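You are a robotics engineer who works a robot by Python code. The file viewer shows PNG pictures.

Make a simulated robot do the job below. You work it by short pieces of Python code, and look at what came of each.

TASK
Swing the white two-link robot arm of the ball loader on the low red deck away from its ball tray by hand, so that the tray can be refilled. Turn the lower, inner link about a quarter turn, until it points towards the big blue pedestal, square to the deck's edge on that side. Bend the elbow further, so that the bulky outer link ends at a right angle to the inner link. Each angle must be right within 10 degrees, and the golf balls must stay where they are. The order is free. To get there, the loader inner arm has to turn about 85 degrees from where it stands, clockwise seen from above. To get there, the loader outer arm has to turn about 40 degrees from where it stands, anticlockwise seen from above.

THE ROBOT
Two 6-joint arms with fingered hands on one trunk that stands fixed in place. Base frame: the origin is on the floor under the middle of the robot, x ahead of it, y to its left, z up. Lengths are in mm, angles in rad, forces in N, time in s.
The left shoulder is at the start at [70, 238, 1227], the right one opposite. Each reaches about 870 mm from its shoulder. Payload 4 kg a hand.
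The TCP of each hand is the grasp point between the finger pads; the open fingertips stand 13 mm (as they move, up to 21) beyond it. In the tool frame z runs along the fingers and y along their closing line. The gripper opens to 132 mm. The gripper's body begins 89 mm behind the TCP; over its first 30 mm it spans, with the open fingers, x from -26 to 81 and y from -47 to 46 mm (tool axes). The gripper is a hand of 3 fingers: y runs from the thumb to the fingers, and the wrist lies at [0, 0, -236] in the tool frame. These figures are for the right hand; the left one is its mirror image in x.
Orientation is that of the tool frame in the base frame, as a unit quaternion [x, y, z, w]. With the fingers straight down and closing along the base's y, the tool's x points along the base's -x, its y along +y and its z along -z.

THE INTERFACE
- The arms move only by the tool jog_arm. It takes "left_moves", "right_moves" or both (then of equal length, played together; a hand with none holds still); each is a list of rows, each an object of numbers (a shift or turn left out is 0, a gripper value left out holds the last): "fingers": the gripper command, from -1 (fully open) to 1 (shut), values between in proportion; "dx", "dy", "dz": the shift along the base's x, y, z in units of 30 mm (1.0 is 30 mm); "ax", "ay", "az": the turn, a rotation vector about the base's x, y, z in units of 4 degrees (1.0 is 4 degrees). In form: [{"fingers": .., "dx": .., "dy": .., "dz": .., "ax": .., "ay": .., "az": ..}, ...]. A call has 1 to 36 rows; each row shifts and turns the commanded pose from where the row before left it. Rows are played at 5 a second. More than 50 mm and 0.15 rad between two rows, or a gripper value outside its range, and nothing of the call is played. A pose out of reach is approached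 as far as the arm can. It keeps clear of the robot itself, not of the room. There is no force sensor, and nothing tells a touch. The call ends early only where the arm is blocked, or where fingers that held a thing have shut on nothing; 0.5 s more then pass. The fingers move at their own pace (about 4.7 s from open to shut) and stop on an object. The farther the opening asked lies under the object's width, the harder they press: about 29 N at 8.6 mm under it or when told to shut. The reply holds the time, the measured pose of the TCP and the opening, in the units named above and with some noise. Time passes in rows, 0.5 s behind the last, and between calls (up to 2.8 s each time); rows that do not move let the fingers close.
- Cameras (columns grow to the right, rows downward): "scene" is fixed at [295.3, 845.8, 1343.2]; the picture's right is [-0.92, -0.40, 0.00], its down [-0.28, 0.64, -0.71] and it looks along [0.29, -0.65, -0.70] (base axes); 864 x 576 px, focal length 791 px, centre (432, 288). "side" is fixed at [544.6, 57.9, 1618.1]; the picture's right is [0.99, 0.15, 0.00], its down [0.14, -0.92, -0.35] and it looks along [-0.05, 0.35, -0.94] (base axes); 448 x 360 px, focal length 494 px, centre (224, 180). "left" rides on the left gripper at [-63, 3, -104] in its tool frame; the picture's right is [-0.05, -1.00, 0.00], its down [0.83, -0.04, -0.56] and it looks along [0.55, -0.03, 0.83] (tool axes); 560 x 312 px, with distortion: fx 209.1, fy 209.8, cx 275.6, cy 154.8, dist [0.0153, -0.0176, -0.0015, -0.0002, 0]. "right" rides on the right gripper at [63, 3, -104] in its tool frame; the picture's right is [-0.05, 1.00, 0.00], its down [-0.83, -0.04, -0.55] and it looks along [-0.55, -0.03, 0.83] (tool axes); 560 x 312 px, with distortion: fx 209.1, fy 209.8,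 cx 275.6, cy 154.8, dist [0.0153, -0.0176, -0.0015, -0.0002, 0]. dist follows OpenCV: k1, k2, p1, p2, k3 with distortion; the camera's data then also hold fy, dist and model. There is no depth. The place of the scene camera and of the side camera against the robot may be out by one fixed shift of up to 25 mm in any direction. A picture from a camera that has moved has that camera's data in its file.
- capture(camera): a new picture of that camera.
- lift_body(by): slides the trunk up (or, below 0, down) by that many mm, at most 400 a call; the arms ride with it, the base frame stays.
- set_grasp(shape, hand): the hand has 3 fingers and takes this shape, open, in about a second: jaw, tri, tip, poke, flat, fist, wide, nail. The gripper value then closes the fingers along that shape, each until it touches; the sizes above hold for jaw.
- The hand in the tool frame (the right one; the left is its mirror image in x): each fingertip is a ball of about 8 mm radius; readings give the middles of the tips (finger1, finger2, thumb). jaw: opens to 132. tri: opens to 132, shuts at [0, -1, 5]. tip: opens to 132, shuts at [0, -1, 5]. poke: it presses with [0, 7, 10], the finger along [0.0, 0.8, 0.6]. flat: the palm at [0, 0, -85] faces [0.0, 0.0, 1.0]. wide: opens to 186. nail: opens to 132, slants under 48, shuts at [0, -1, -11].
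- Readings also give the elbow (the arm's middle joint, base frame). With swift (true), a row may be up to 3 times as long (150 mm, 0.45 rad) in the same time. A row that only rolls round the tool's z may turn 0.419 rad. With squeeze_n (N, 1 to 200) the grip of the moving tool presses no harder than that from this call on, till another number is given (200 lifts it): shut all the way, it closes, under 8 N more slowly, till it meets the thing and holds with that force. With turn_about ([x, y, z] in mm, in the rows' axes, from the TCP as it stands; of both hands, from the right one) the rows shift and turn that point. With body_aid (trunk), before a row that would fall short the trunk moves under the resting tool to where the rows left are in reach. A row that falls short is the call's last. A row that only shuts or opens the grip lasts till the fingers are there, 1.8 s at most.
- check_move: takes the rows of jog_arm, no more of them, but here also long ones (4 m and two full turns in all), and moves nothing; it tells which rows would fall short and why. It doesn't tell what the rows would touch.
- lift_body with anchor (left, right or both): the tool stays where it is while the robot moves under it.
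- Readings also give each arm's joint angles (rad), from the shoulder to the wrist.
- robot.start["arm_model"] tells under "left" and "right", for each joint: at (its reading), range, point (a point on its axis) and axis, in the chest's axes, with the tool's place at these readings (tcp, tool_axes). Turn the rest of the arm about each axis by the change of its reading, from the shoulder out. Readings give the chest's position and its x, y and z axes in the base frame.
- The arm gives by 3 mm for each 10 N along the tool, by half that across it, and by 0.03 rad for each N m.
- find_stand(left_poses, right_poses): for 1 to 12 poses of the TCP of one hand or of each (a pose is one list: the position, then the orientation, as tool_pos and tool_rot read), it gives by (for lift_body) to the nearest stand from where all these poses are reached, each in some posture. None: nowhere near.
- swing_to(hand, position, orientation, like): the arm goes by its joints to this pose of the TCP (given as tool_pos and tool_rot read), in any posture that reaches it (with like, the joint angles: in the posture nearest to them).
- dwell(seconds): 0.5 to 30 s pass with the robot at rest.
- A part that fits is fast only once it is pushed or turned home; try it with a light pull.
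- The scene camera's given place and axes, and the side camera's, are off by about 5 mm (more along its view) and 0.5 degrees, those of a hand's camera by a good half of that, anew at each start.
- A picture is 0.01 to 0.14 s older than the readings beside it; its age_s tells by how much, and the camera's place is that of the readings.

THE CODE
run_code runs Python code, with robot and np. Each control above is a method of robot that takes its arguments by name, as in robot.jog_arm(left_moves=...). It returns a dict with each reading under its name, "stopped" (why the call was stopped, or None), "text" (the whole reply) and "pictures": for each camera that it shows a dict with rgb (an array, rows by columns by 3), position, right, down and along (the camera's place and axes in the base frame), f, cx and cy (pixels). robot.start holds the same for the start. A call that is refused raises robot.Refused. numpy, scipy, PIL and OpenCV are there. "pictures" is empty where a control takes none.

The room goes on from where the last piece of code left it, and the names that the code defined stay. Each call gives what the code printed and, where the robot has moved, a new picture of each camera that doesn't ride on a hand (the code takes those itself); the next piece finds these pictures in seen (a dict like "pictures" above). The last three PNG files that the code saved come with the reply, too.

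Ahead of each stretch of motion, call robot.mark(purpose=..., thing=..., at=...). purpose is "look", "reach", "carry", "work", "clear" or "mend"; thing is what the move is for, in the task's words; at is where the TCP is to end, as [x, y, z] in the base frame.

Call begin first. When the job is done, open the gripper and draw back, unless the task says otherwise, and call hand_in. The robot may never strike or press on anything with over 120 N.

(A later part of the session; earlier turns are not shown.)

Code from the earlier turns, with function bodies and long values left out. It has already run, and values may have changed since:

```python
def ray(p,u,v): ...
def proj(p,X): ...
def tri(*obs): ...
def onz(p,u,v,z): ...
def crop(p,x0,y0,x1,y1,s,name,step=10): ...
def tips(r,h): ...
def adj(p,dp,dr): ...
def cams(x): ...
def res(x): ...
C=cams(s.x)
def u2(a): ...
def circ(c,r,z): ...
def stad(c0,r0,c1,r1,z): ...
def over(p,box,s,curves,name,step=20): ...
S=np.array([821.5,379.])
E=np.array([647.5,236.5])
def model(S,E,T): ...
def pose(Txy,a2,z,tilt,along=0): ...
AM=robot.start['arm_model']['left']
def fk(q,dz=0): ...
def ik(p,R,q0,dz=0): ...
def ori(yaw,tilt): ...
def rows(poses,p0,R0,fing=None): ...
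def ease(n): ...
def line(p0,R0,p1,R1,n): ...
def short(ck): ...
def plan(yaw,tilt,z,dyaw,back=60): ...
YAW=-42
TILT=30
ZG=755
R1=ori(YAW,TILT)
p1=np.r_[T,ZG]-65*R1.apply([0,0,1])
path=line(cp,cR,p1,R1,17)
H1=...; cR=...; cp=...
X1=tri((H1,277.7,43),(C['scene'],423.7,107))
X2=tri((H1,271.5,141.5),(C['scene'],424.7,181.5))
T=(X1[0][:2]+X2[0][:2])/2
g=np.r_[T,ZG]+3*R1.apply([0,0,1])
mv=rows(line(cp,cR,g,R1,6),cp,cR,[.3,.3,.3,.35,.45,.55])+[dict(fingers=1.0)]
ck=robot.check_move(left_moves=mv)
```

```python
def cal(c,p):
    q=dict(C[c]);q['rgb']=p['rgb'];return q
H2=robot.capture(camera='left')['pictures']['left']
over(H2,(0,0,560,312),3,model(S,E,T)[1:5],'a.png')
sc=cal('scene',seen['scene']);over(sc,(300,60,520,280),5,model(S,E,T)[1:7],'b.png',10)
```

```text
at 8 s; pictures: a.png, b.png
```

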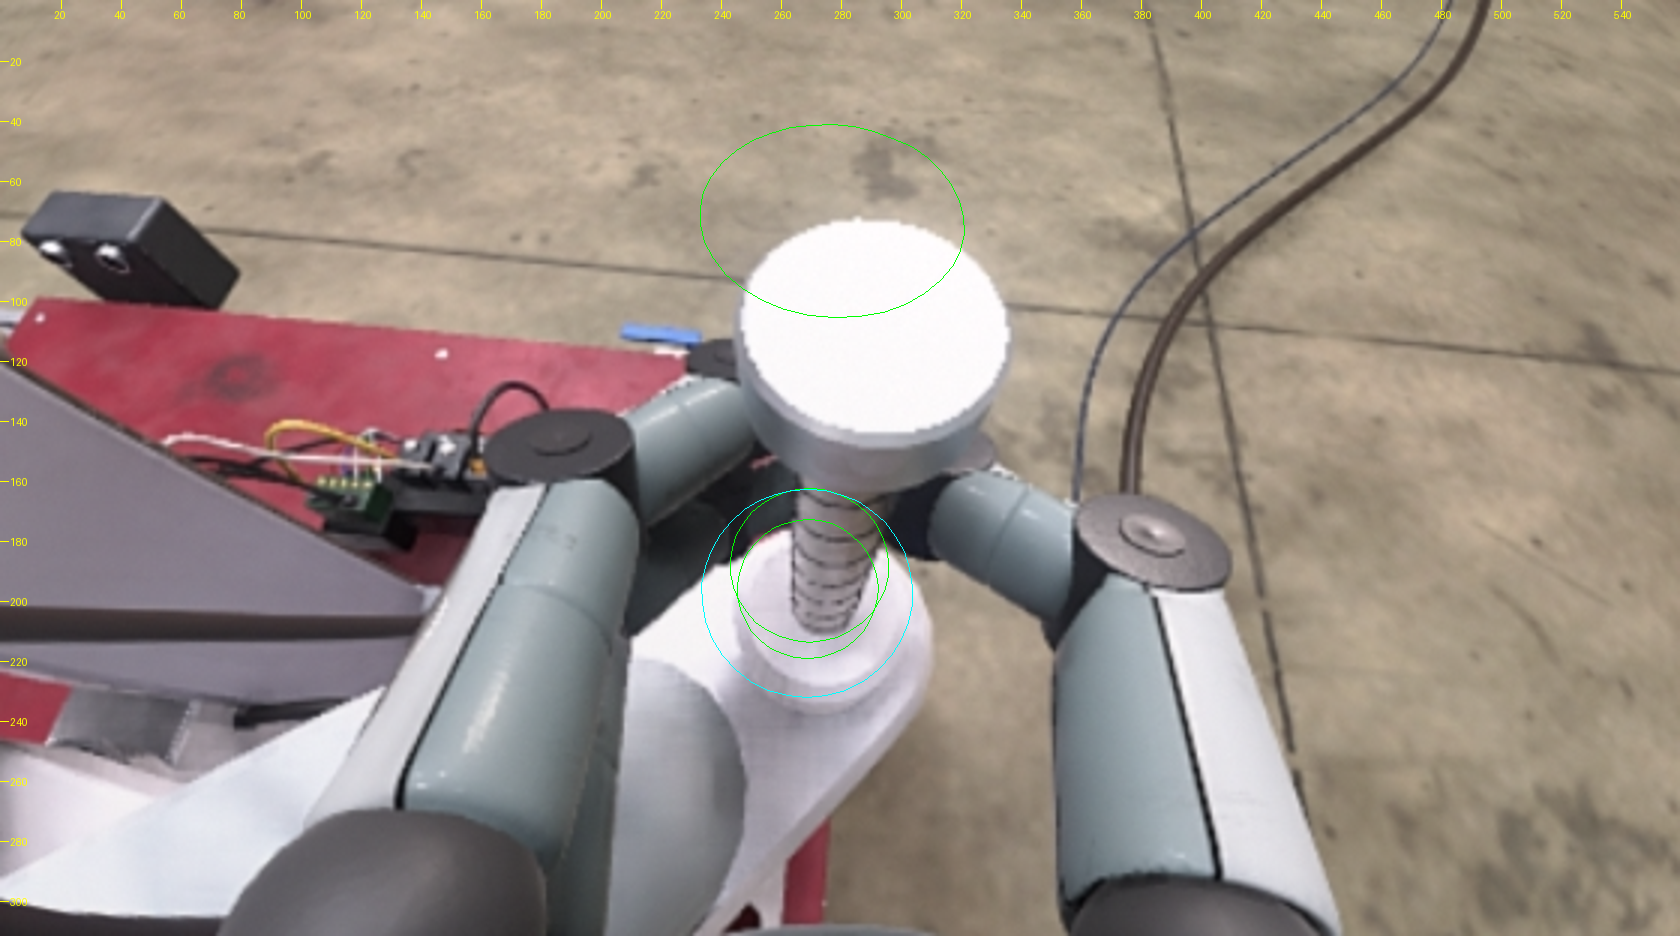

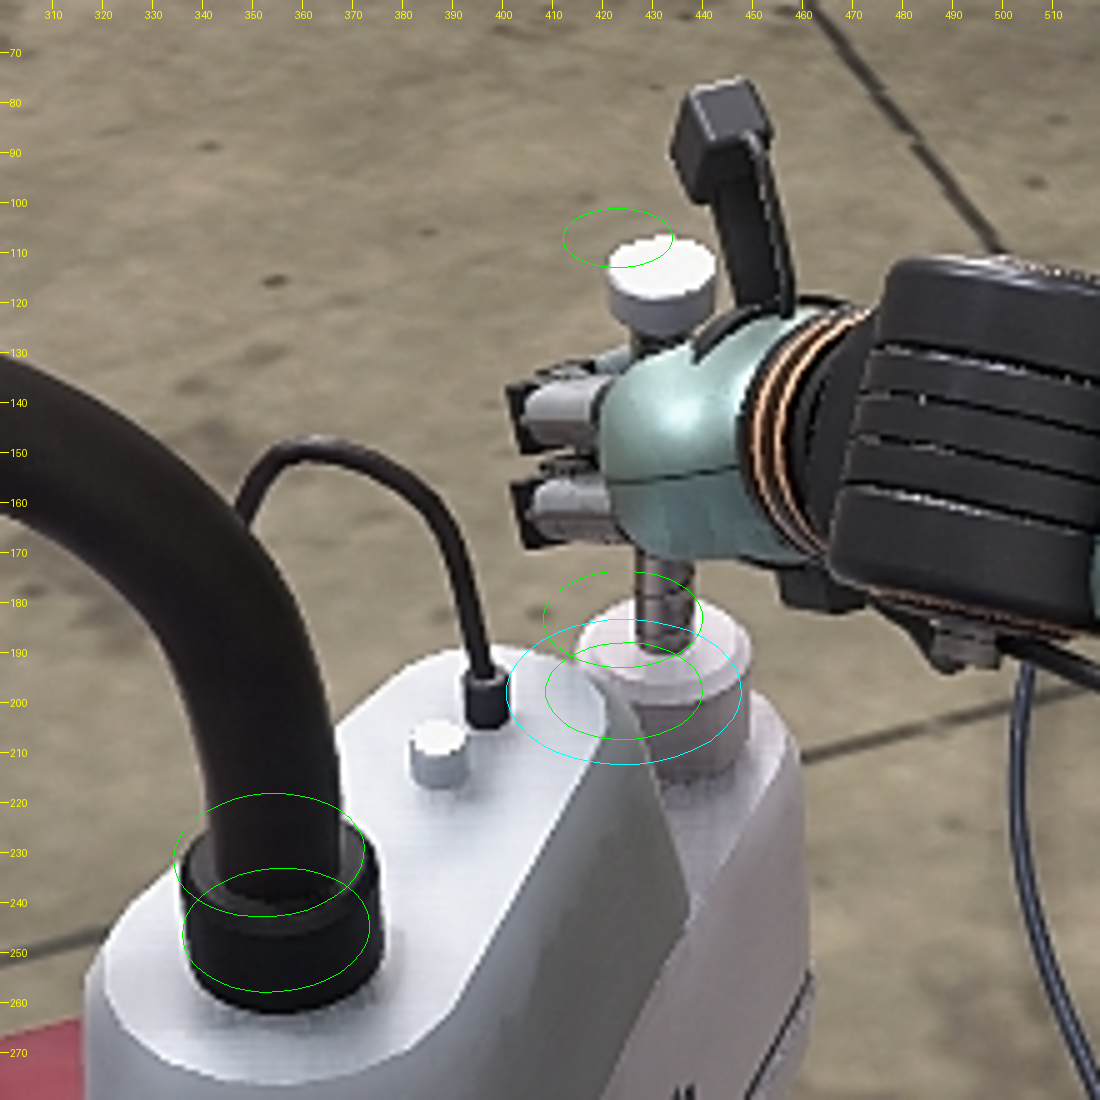

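```python
L1,L2=225,199.5
def angles(Tp):
    d=Tp-S;r=np.linalg.norm(d);q2=np.arccos((r*r-L1*L1-L2*L2)/(2*L1*L2))
    a1=np.arctan2(d[1],d[0])-np.arctan2(L2*np.sin(q2),L1+L2*np.cos(q2))
    return np.degrees(a1)%360,np.degrees(q2)
def ET(a1,q2):
    e=S+L1*u2(a1);return e,e+L2*u2(a1+q2)
Tn=onz(sc,431.7,112.5,810.5)[:2];Th=onz(H2,291,107,812)[:2];print(Tn,Th,angles(T),angles(Tn))
Tn=(Tn+Th)/2
a0,b0=angles(Tn);off=cR.inv().apply(np.r_[Tn,cp[2]]-cp);print(off)
def sweep(a0,b0,y0,a1,b1,y1,n,off0,off1=None):
    out=[]
    off1=off0 if off1 is None else off1
    for f in ease(n):
        R=ori(y0+(y1-y0)*f,TILT);t=ET(a0+(a1-a0)*f,b0+(b1-b0)*f)[1]
        out.append((np.r_[t,cp[2]]-R.apply(off0+(off1-off0)*f),R))
    return out
path=sweep(a0,b0,YAW,176,78,-64,22,off)
rest=sweep(176,78,-64,135,90,-66,12,off)
print(path[-1][0],rest[-1][0]);print(robot.check_move(left_moves=rows(path+rest,cp,cR))['text'])
mv=rows(path,cp,cR,1.0);ck=robot.check_move(left_moves=mv)
if short(ck)==['']:
    robot.mark(purpose='work',thing='loader inner arm and outer arm',at=path[-1][0].tolist())
    r=robot.jog_arm(left_moves=mv);print(r['text']);cp,cR=path[-1]
    H3=robot.capture(camera='left')['pictures']['left'];M=model(S,*ET(176,78))
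    over(H3,(0,0,560,312),3,M[1:5],'a.png')
    sc=cal('scene',robot.capture(camera='scene')['pictures']['scene']);over(sc,(100,80,700,576),3,M,'b.png')
```

```text
[632.16  45.12] [633.14  44.61] (np.float64(219.2969842137345), np.float64(50.80886903228623)) (np.float64(216.7374590498413), np.float64(50.66835022575407))
[  9.54  -4.26 -16.53]
[554.25 187.64 753.5 ] [532.99 381.33 753.5 ]
every row is in reach
left fingertips at the last pose, as now bent (base frame): [[533.0, 374.0, 764.0], [533.0, 387.0, 744.0], [528.0, 380.0, 755.0]]
clock: 12.6
left_tool_pos: [552.7, 182.9, 753.5]
left_tool_rot: [0.454, 0.736, -0.266, 0.425]
left_grip_width: 0.3
left_shape: jaw
left_fingertips: [[-11.8, -6.2, 1.9], [12.3, -1.1, 0.2], [0.8, -6.5, 0.7]]
left_joint angles: [0.171, 0.302, 0.0, 1.292, 1.349, -1.197, 0.11]
left_elbow: [151.8, 334.1, 932.8]
right_tool_pos: [329.1, -238.1, 773.4]
right_tool_rot: [0.0, 1.0, 0.0, -0.001]
right_grip_width: 132.0
right_shape: jaw
right_fingertips: [[11.8, 74.3, 5.2], [-11.9, 73.9, 5.1], [-0.5, -74.8, 4.2]]
right_joint angles: [-0.223, 0.0, 0.0, 2.217, -0.002, -1.995, -1.571]
right_elbow: [27.7, -240.3, 908.9]
left joints allow a turn about the tool's z of: [2.967, -2.793]
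trunk travel left (down, up): [-673.0, 267.0]
chest position: [1.7, -1.7, 1227.5]
chest axes: [[1.0, 0.0, -0.0009], [0.0, 1.0, 0.0009], [0.0009, -0.0009, 1.0]]
at 13 s; pictures: scene, side, a.png, b.png
```

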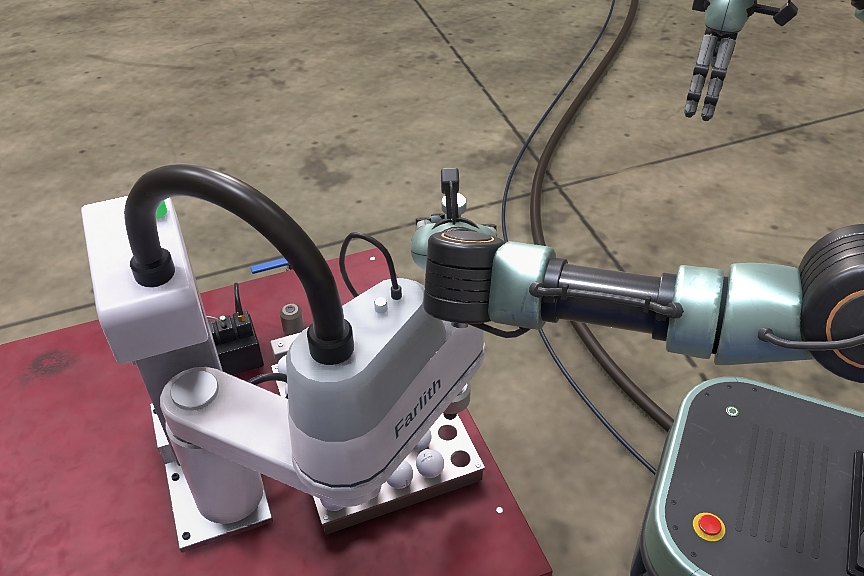

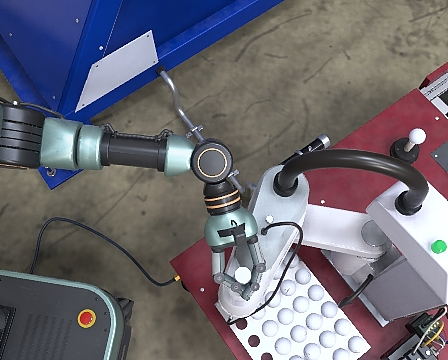

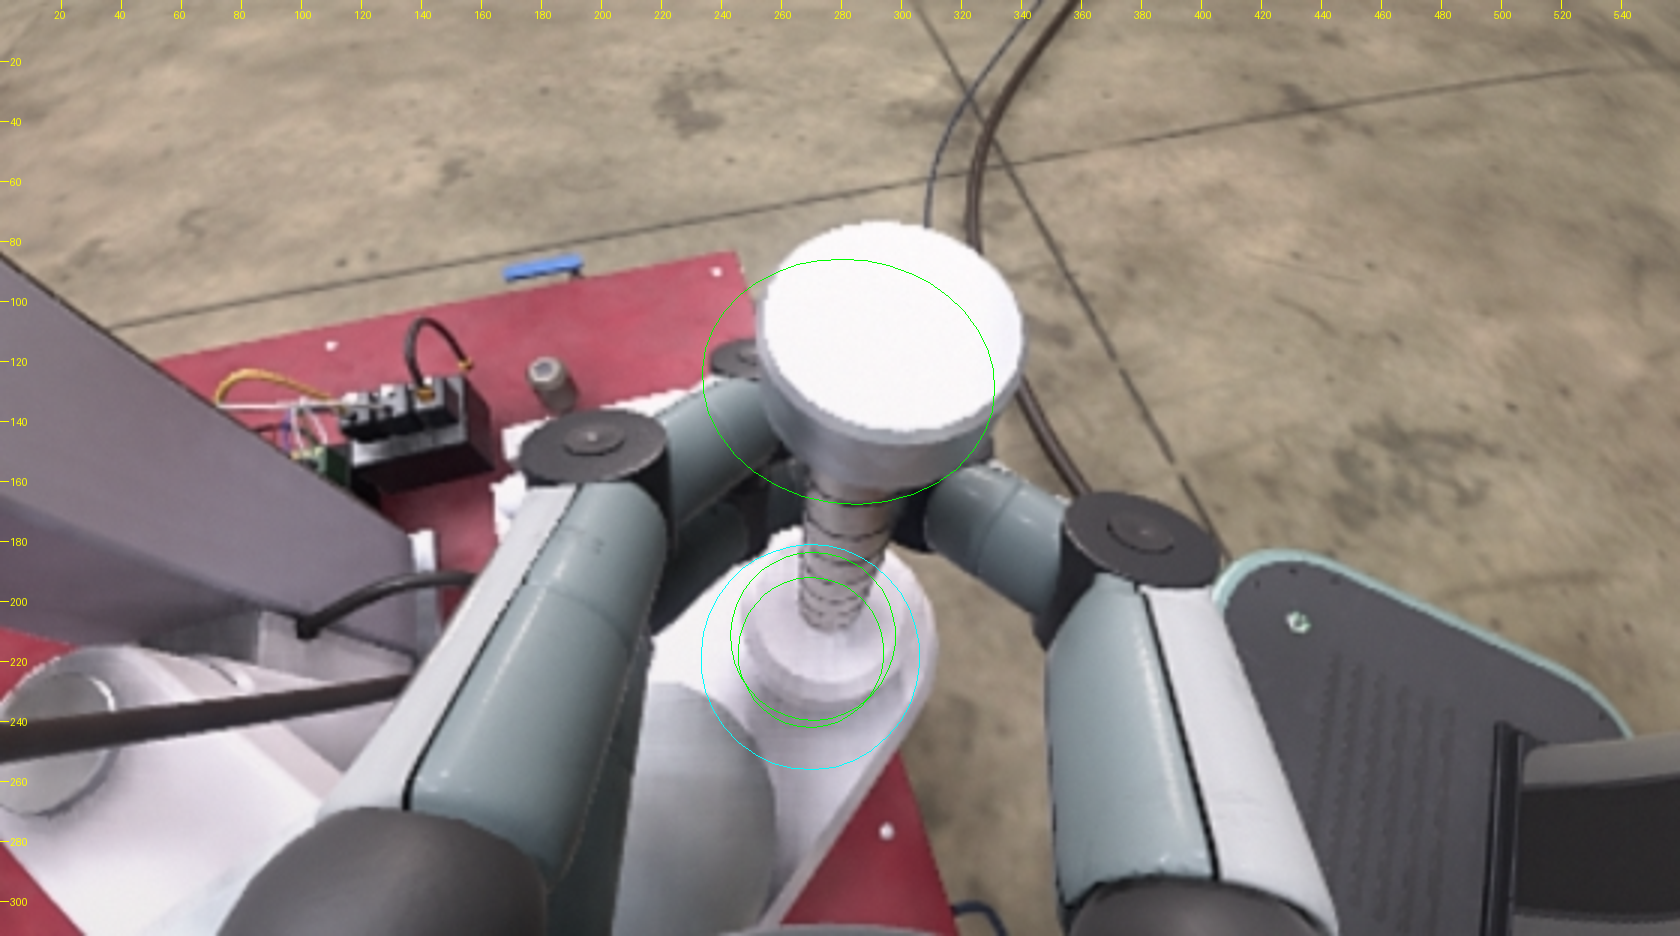

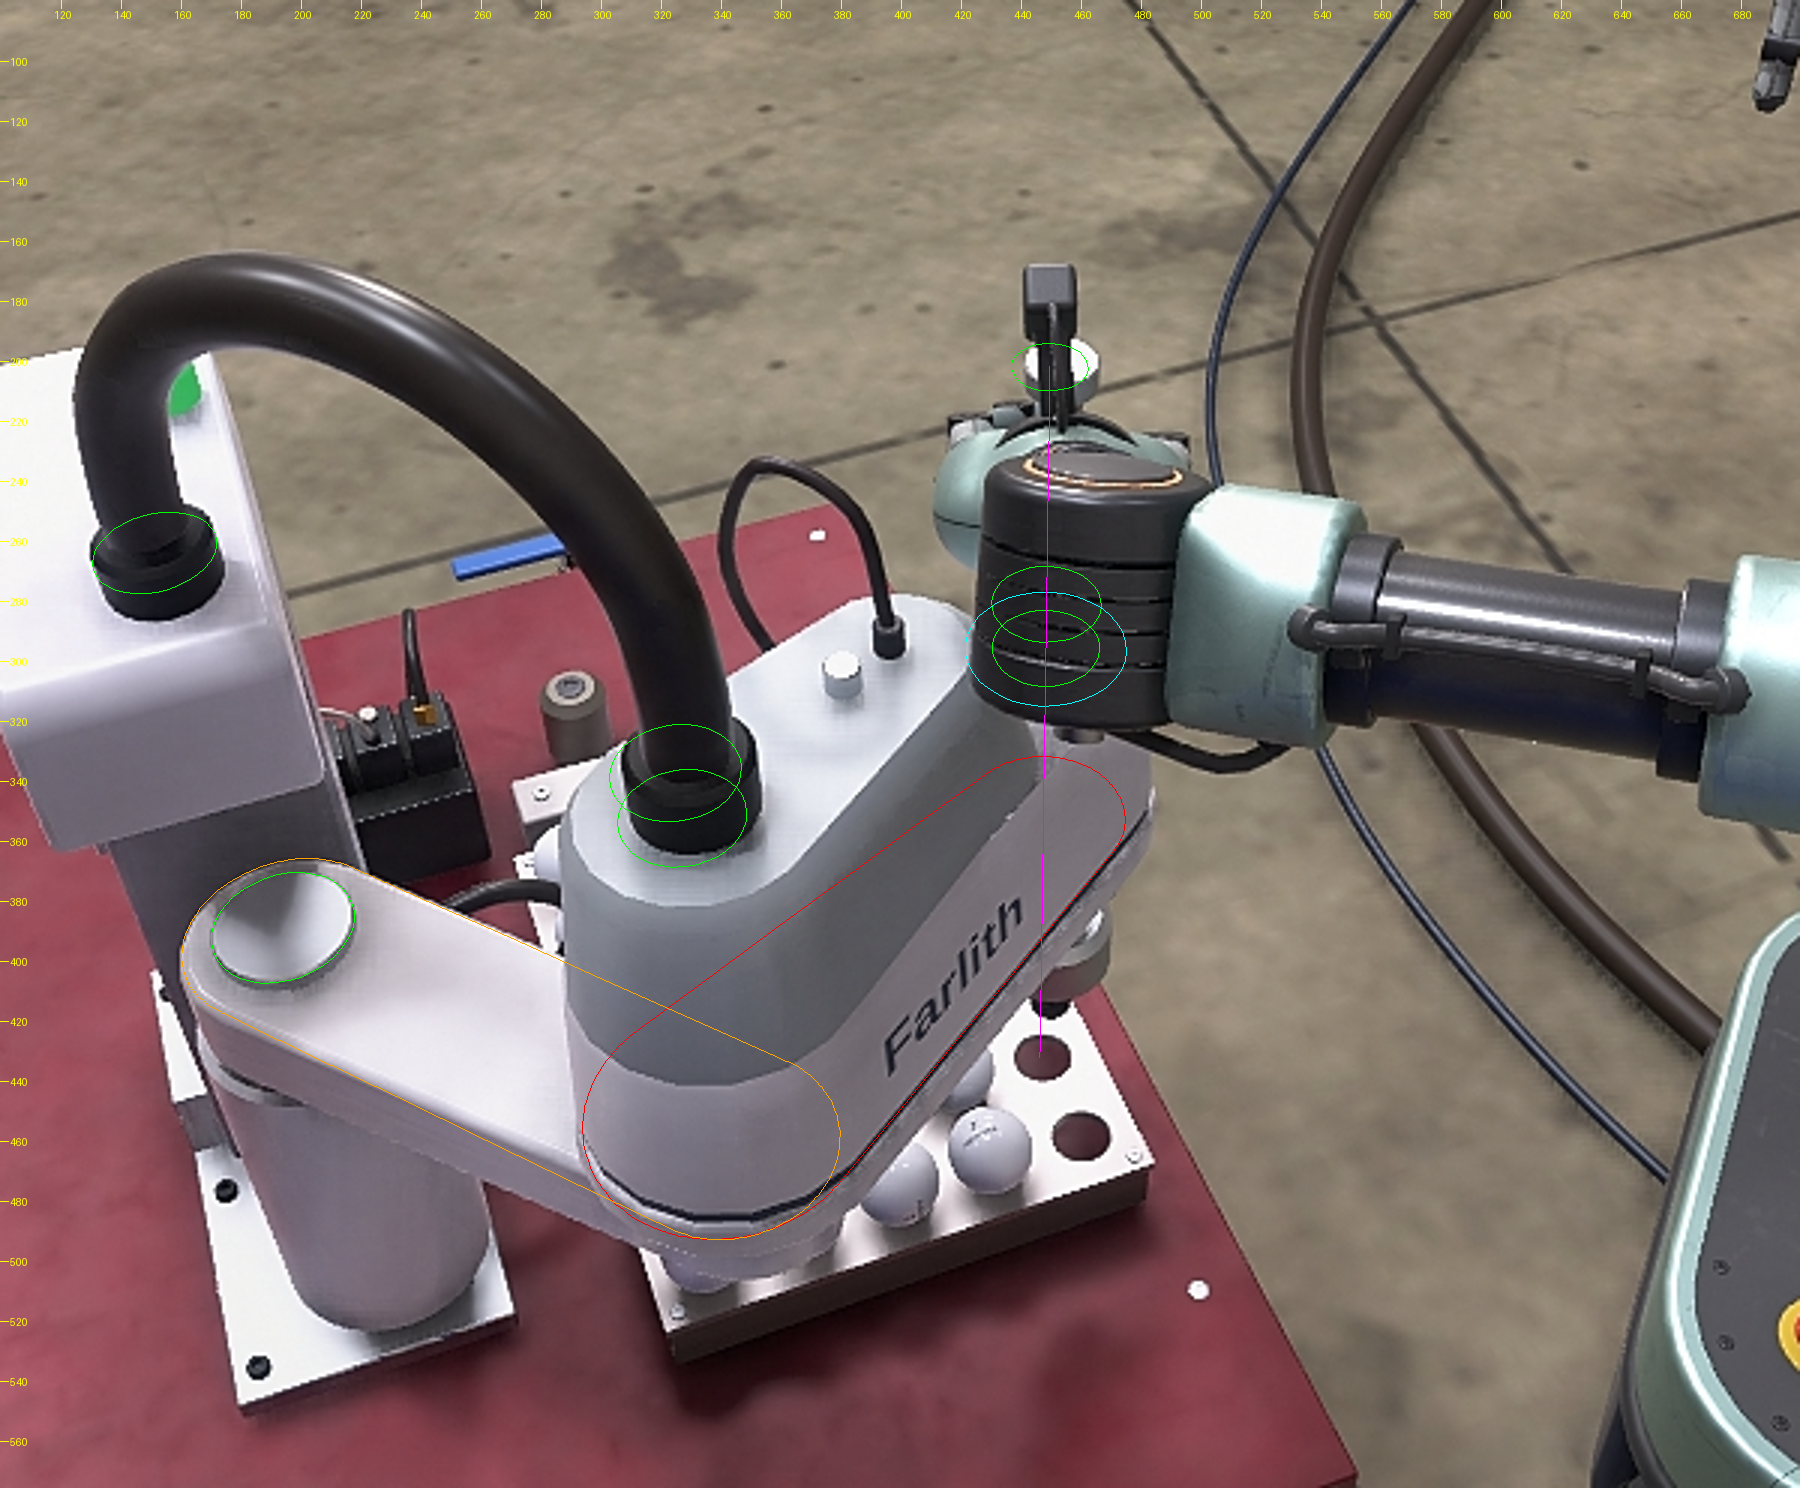

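```python
path=sweep(176,78,-64,133.8,91,-67,22,off)
mv=rows(path,cp,cR,1.0);ck=robot.check_move(left_moves=mv);print(ck['text'],path[-1][0])
if short(ck)==['']:
    robot.mark(purpose='work',thing='loader inner arm and outer arm',at=path[-1][0].tolist())
    r=robot.jog_arm(left_moves=mv);print(r['text']);cp,cR=path[-1]
    H4=robot.capture(camera='left')['pictures']['left'];M=model(S,*ET(135,90))
    over(H4,(0,0,560,312),3,M[1:5],'a.png')
    sc=cal('scene',robot.capture(camera='scene')['pictures']['scene']);over(sc,(50,150,600,576),3,M,'b.png')
    sd=cal('side',robot.capture(camera='side')['pictures']['side']);over(sd,(150,30,448,360),4,M,'c.png')
```

```text
every row is in reach
left fingertips at the last pose, as now bent (base frame): [[534.0, 375.0, 764.0], [533.0, 389.0, 743.0], [531.0, 382.0, 754.0]] [535.58 384.92 753.5 ]
clock: 17.5
left_tool_pos: [536.1, 384.6, 752.2]
left_tool_rot: [0.476, 0.722, -0.277, 0.419]
left_grip_width: 1.5
left_shape: jaw
left_fingertips: [[-11.8, -3.6, 4.3], [12.6, 8.3, 4.5], [0.2, -8.5, 2.1]]
left_joint angles: [0.436, 0.606, 0.0, 0.653, 1.63, -1.485, -0.344]
left_elbow: [209.7, 422.5, 1000.3]
right_tool_pos: [329.3, -237.1, 773.7]
right_tool_rot: [0.0, 1.0, -0.001, -0.001]
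right_grip_width: 132.0
right_shape: jaw
right_fingertips: [[11.8, 74.3, 5.2], [-11.9, 73.9, 5.1], [-0.5, -74.8, 4.2]]
right_joint angles: [-0.225, 0.0, 0.0, 2.22, -0.002, -1.995, -1.571]
right_elbow: [27.7, -240.3, 908.9]
left joints allow a turn about the tool's z of: [2.618, -3.316]
trunk travel left (down, up): [-673.0, 267.0]
chest position: [3.6, -0.0, 1226.5]
chest axes: [[1.0, 0.0, -0.0018], [0.0, 1.0, -0.0005], [0.0018, 0.0005, 1.0]]
at 17 s; pictures: scene, side, a.png, b.png, c.png
```

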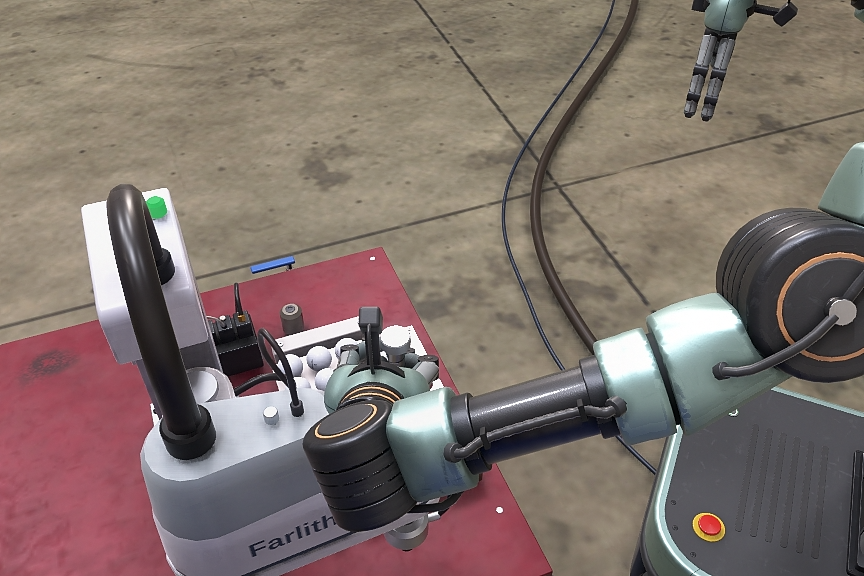

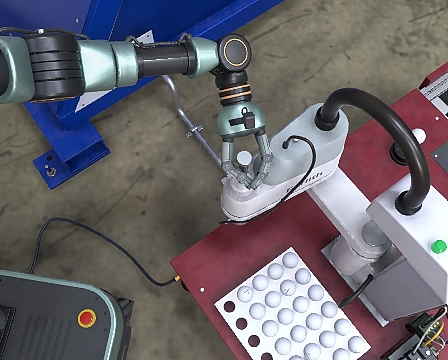

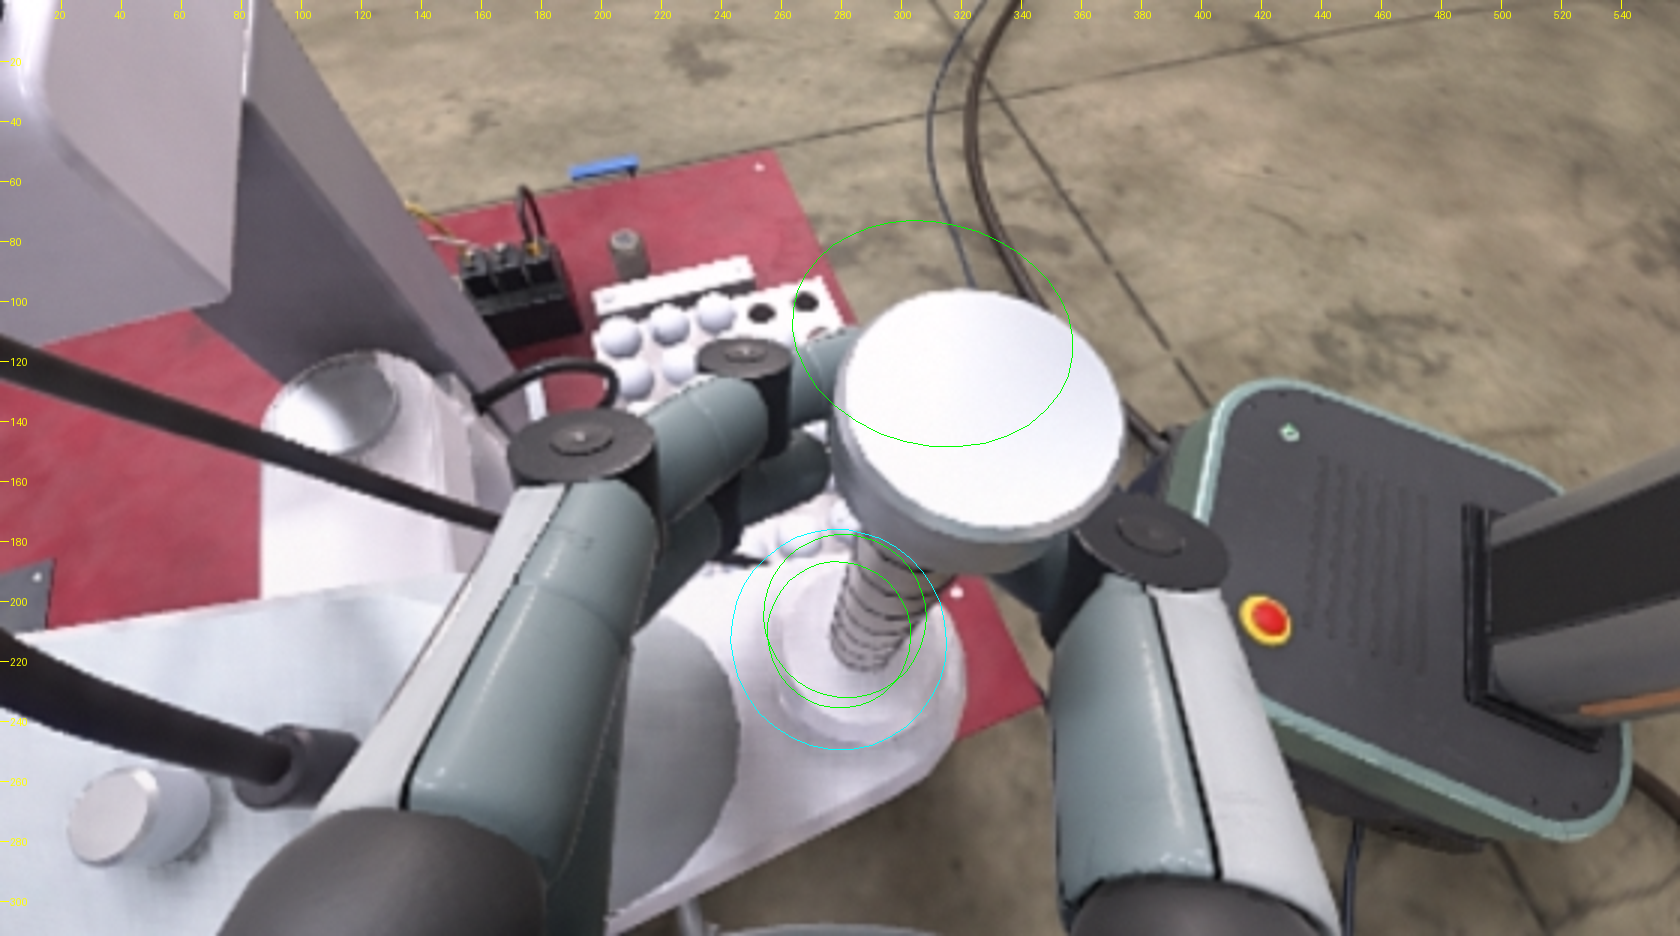

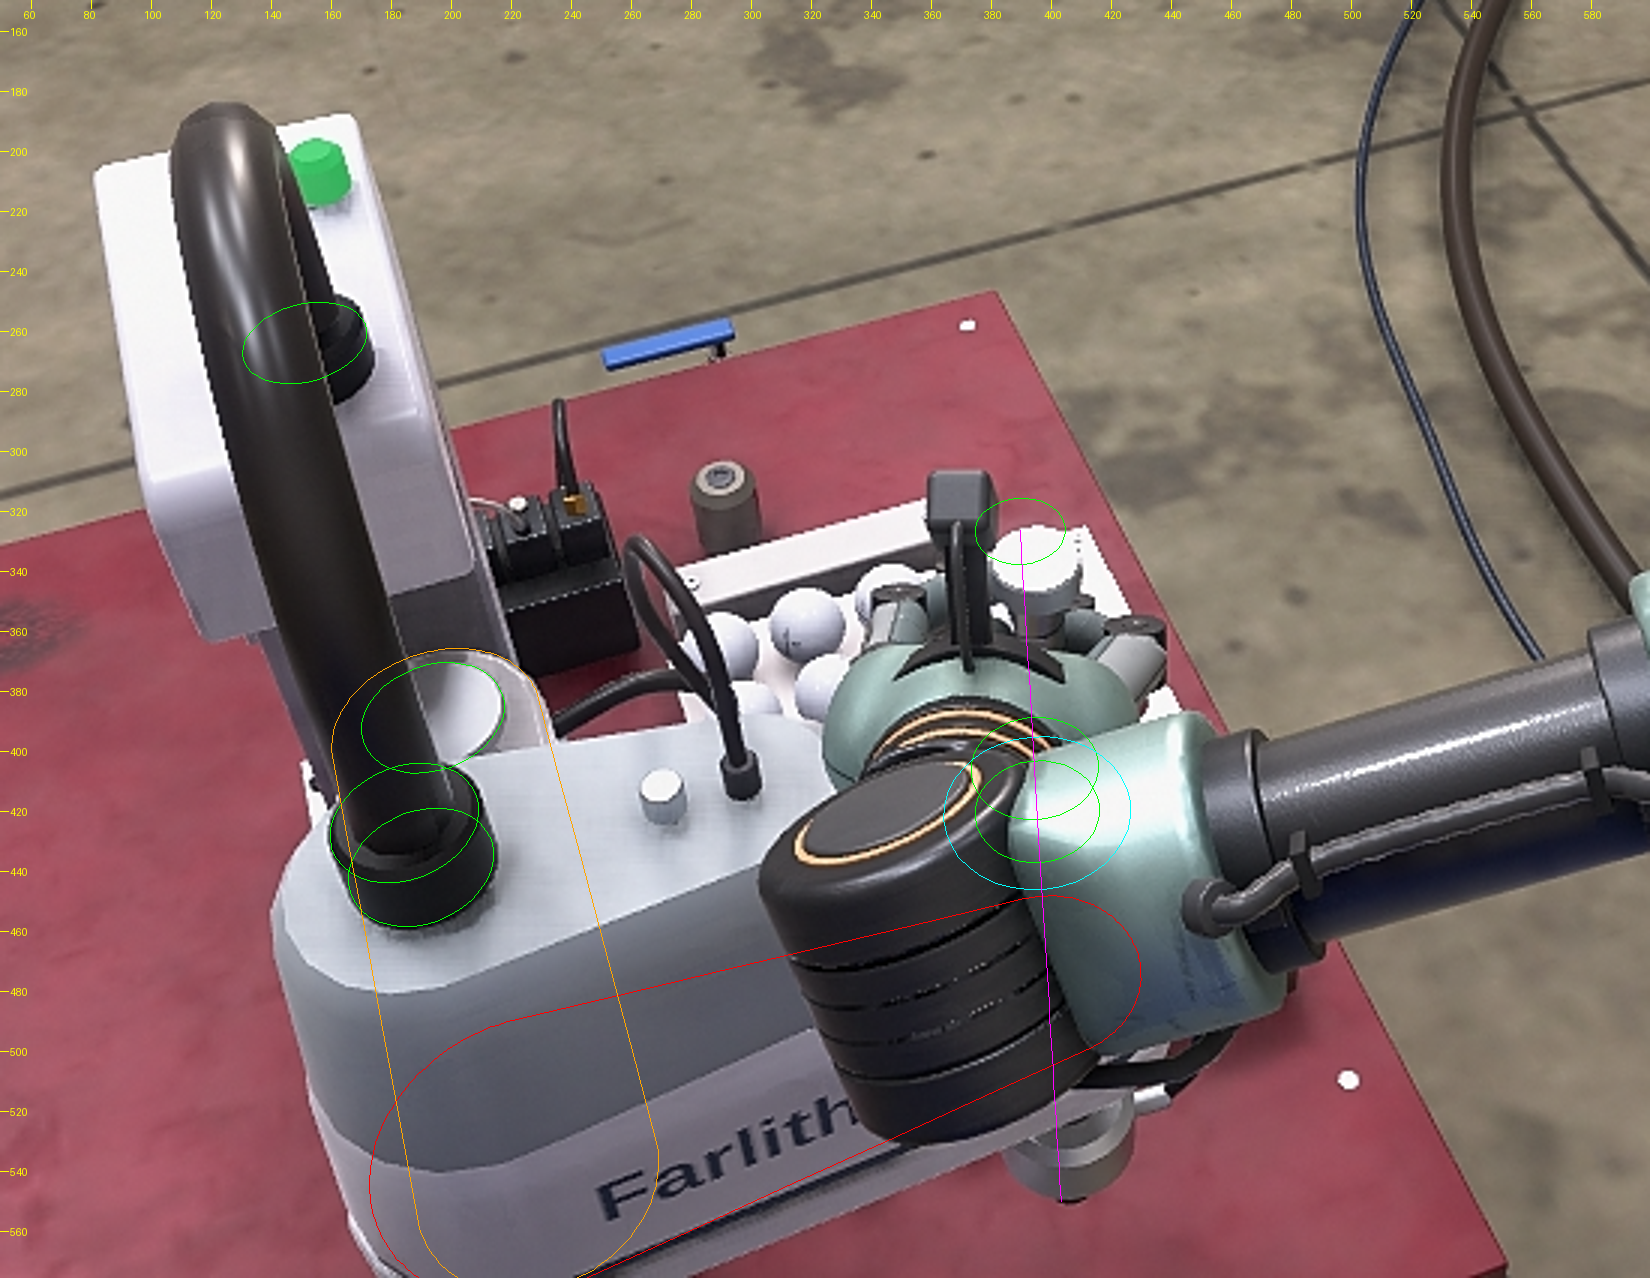

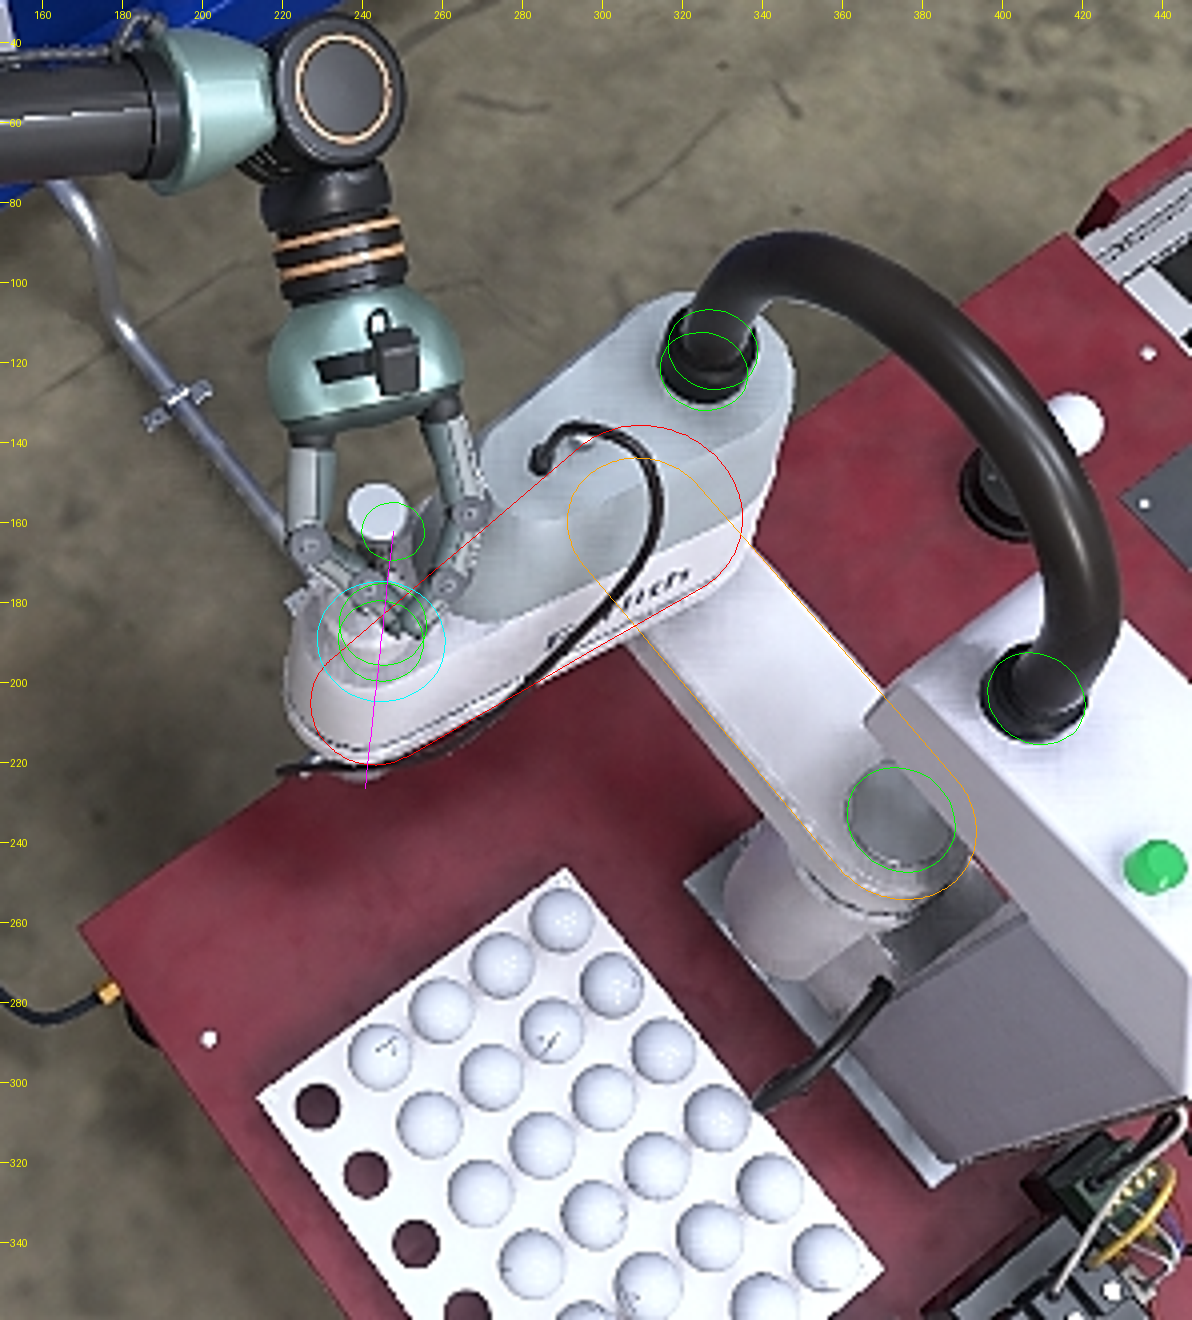

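```python
Tn=tri((sc,395,335.7),(sd,243.8,157.2))[0];print(Tn,angles(Tn[:2]),onz(H4,326,135,812))
a,b=angles(Tn[:2]);assert abs(a-135)<5 and abs(b-90)<5
zt=cR.apply([0,0,1]);yt=cR.apply([0,1,0]);hz=np.r_[u2(-67),0]
B=[cp,cp-70*hz-12*yt+[0,0,15],cp-110*hz-15*yt+[0,0,45],np.array([390,450,820.])]
path=[((1-f)**3*B[0]+3*f*(1-f)**2*B[1]+3*f*f*(1-f)*B[2]+f**3*B[3],cR) for f in ease(13)]
for p,_ in path:print(np.array([(Tn-p)@hz,(Tn-p)@yt,p[2]]))
mv=[dict(fingers=0.0)]+[dict(fingers=0.0)]+rows(path,cp,cR,[0]*5+[-1]*8)
ck=robot.check_move(left_moves=mv);print(ck['text'])
if short(ck)==['']:
    robot.mark(purpose='clear',thing='loader outer arm',at=B[3].tolist())
    r=robot.jog_arm(left_moves=mv[:1]);print(r['left_grip_width'],r['left_fingertips'])
    if r['left_grip_width']>52:
        r=robot.jog_arm(left_moves=mv[2:]);print(r['text']);cp=B[3]
    sc=cal('scene',robot.capture(camera='scene')['pictures']['scene']);over(sc,(50,150,600,576),3,M,'b.png')
    sd=cal('side',robot.capture(camera='side')['pictures']['side']);over(sd,(150,30,448,360),4,M,'c.png')
```

```text
[512.31 405.63 809.97] (np.float64(135.17649629484677), np.float64(86.2415117724172)) [514.06 405.69 812.  ]
[-24.65 -12.74 754.27]
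[-15.14 -11.13 756.54]
[ -1.42  -8.72 760.35]
[ 14.63  -5.44 765.68]
[ 31.23  -0.82 772.41]
[ 46.86   5.93 780.18]
[ 60.4   15.6  788.51]
[ 71.18  28.61 796.78]
[ 78.99  44.57 804.41]
[ 84.07  62.01 810.87]
[ 86.93  78.43 815.79]
[ 88.26  90.59 818.91]
[ 88.63  95.25 820.  ]
every row is in reach
left fingertips at the last pose, as now bent (base frame): [[393.0, 441.0, 829.0], [397.0, 455.0, 808.0], [383.0, 445.0, 820.0]]
66.5 [[-12.4, 40.8, 5.7], [12.4, 40.5, 4.5], [0.2, -43.2, 3.5]]
clock: 22.3
left_tool_pos: [390.8, 449.7, 821.1]
left_tool_rot: [0.477, 0.722, -0.278, 0.418]
left_grip_width: 130.4
left_shape: jaw
left_fingertips: [[-11.4, 74.2, 5.7], [12.1, 75.0, 4.9], [0.4, -75.3, 3.5]]
left_joint angles: [-0.344, 1.129, 0.0, 1.269, 2.377, -1.271, -0.363]
left_elbow: [50.5, 531.0, 1085.9]
right_tool_pos: [328.6, -236.4, 774.1]
right_tool_rot: [0.0, 1.0, -0.001, -0.001]
right_grip_width: 132.0
right_shape: jaw
right_fingertips: [[11.8, 74.3, 5.2], [-11.9, 73.9, 5.1], [-0.5, -74.8, 4.2]]
right_joint angles: [-0.223, 0.002, 0.0, 2.217, 0.0, -1.995, -1.571]
right_elbow: [27.7, -240.3, 908.9]
left joints allow a turn about the tool's z of: [2.618, -3.316]
trunk travel left (down, up): [-673.0, 267.0]
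chest position: [2.3, 0.6, 1227.2]
chest axes: [[1.0, -0.0001, -0.0011], [0.0001, 1.0, -0.0012], [0.0011, 0.0012, 1.0]]
at 22 s; pictures: scene, side, b.png, c.png
```

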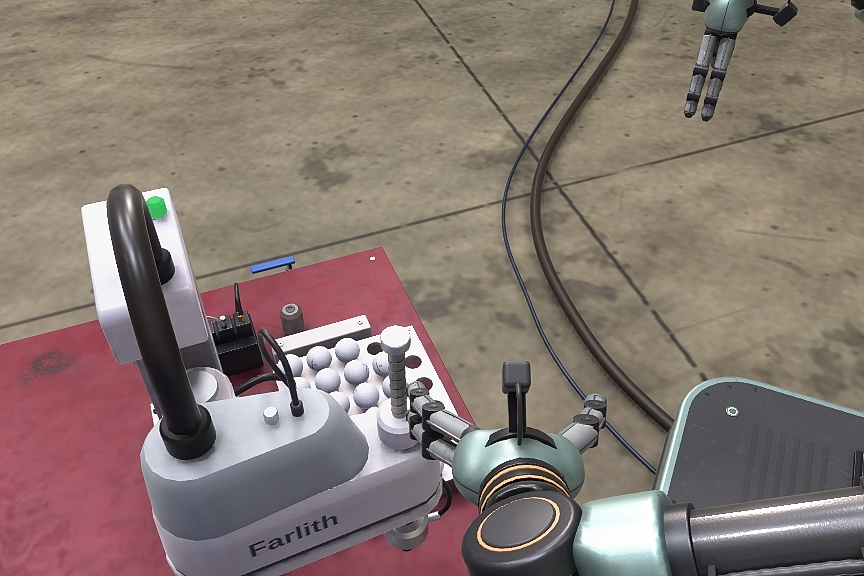

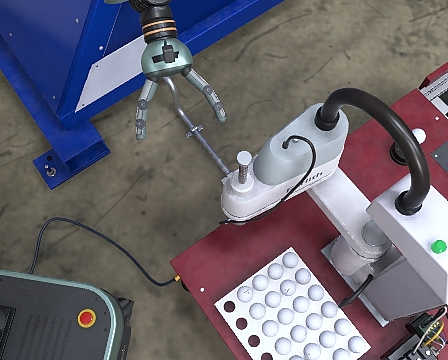

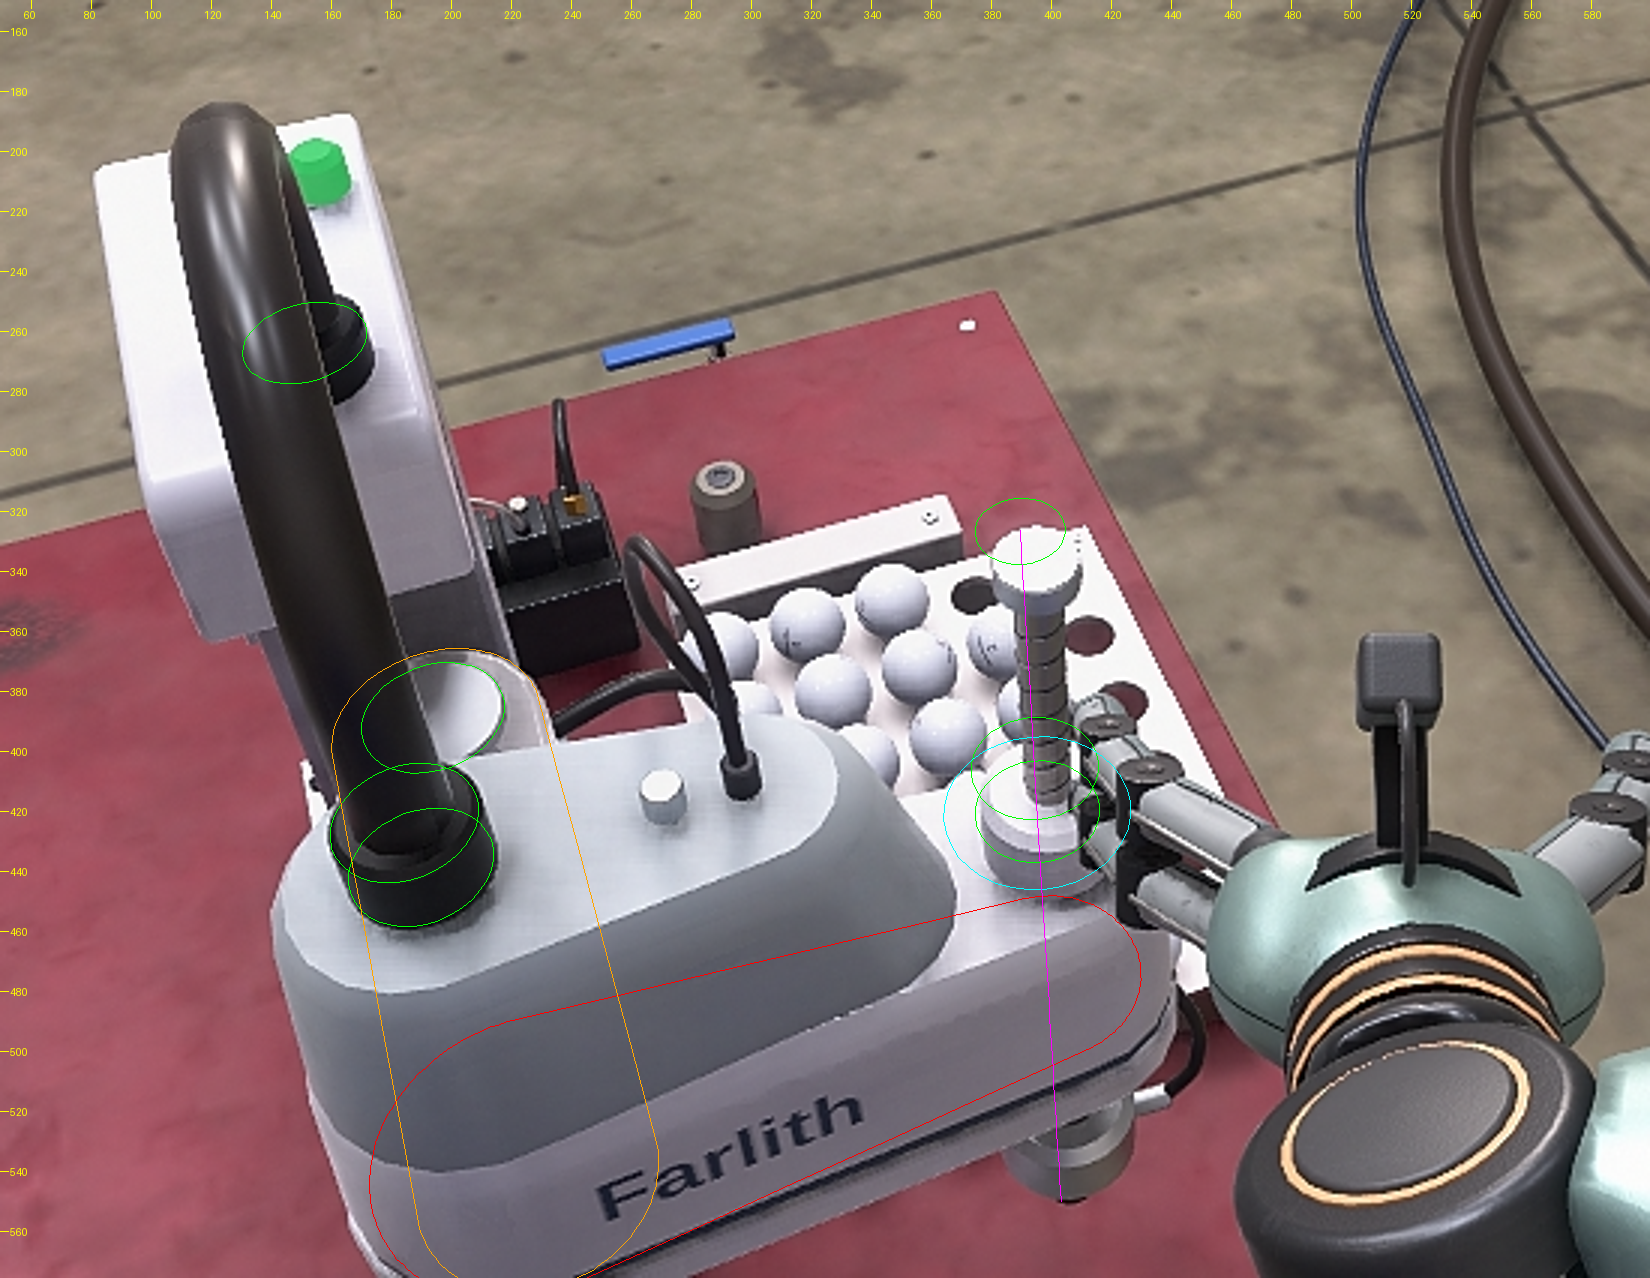

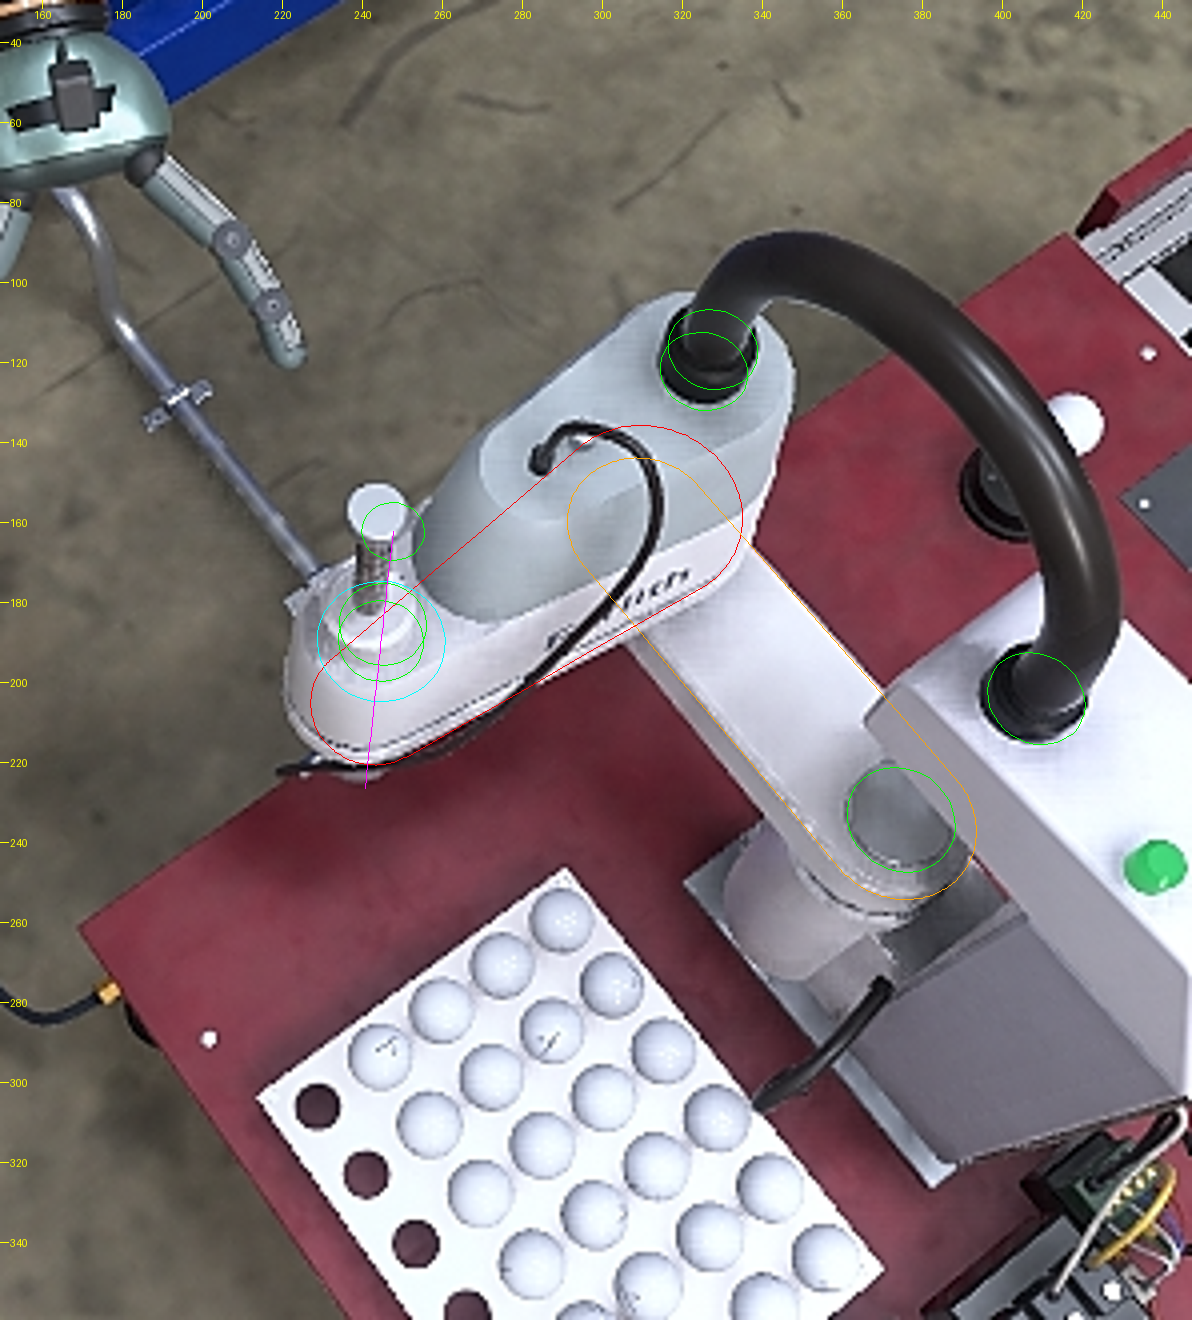

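Request:
hand_in()

```text
Handed in.
```

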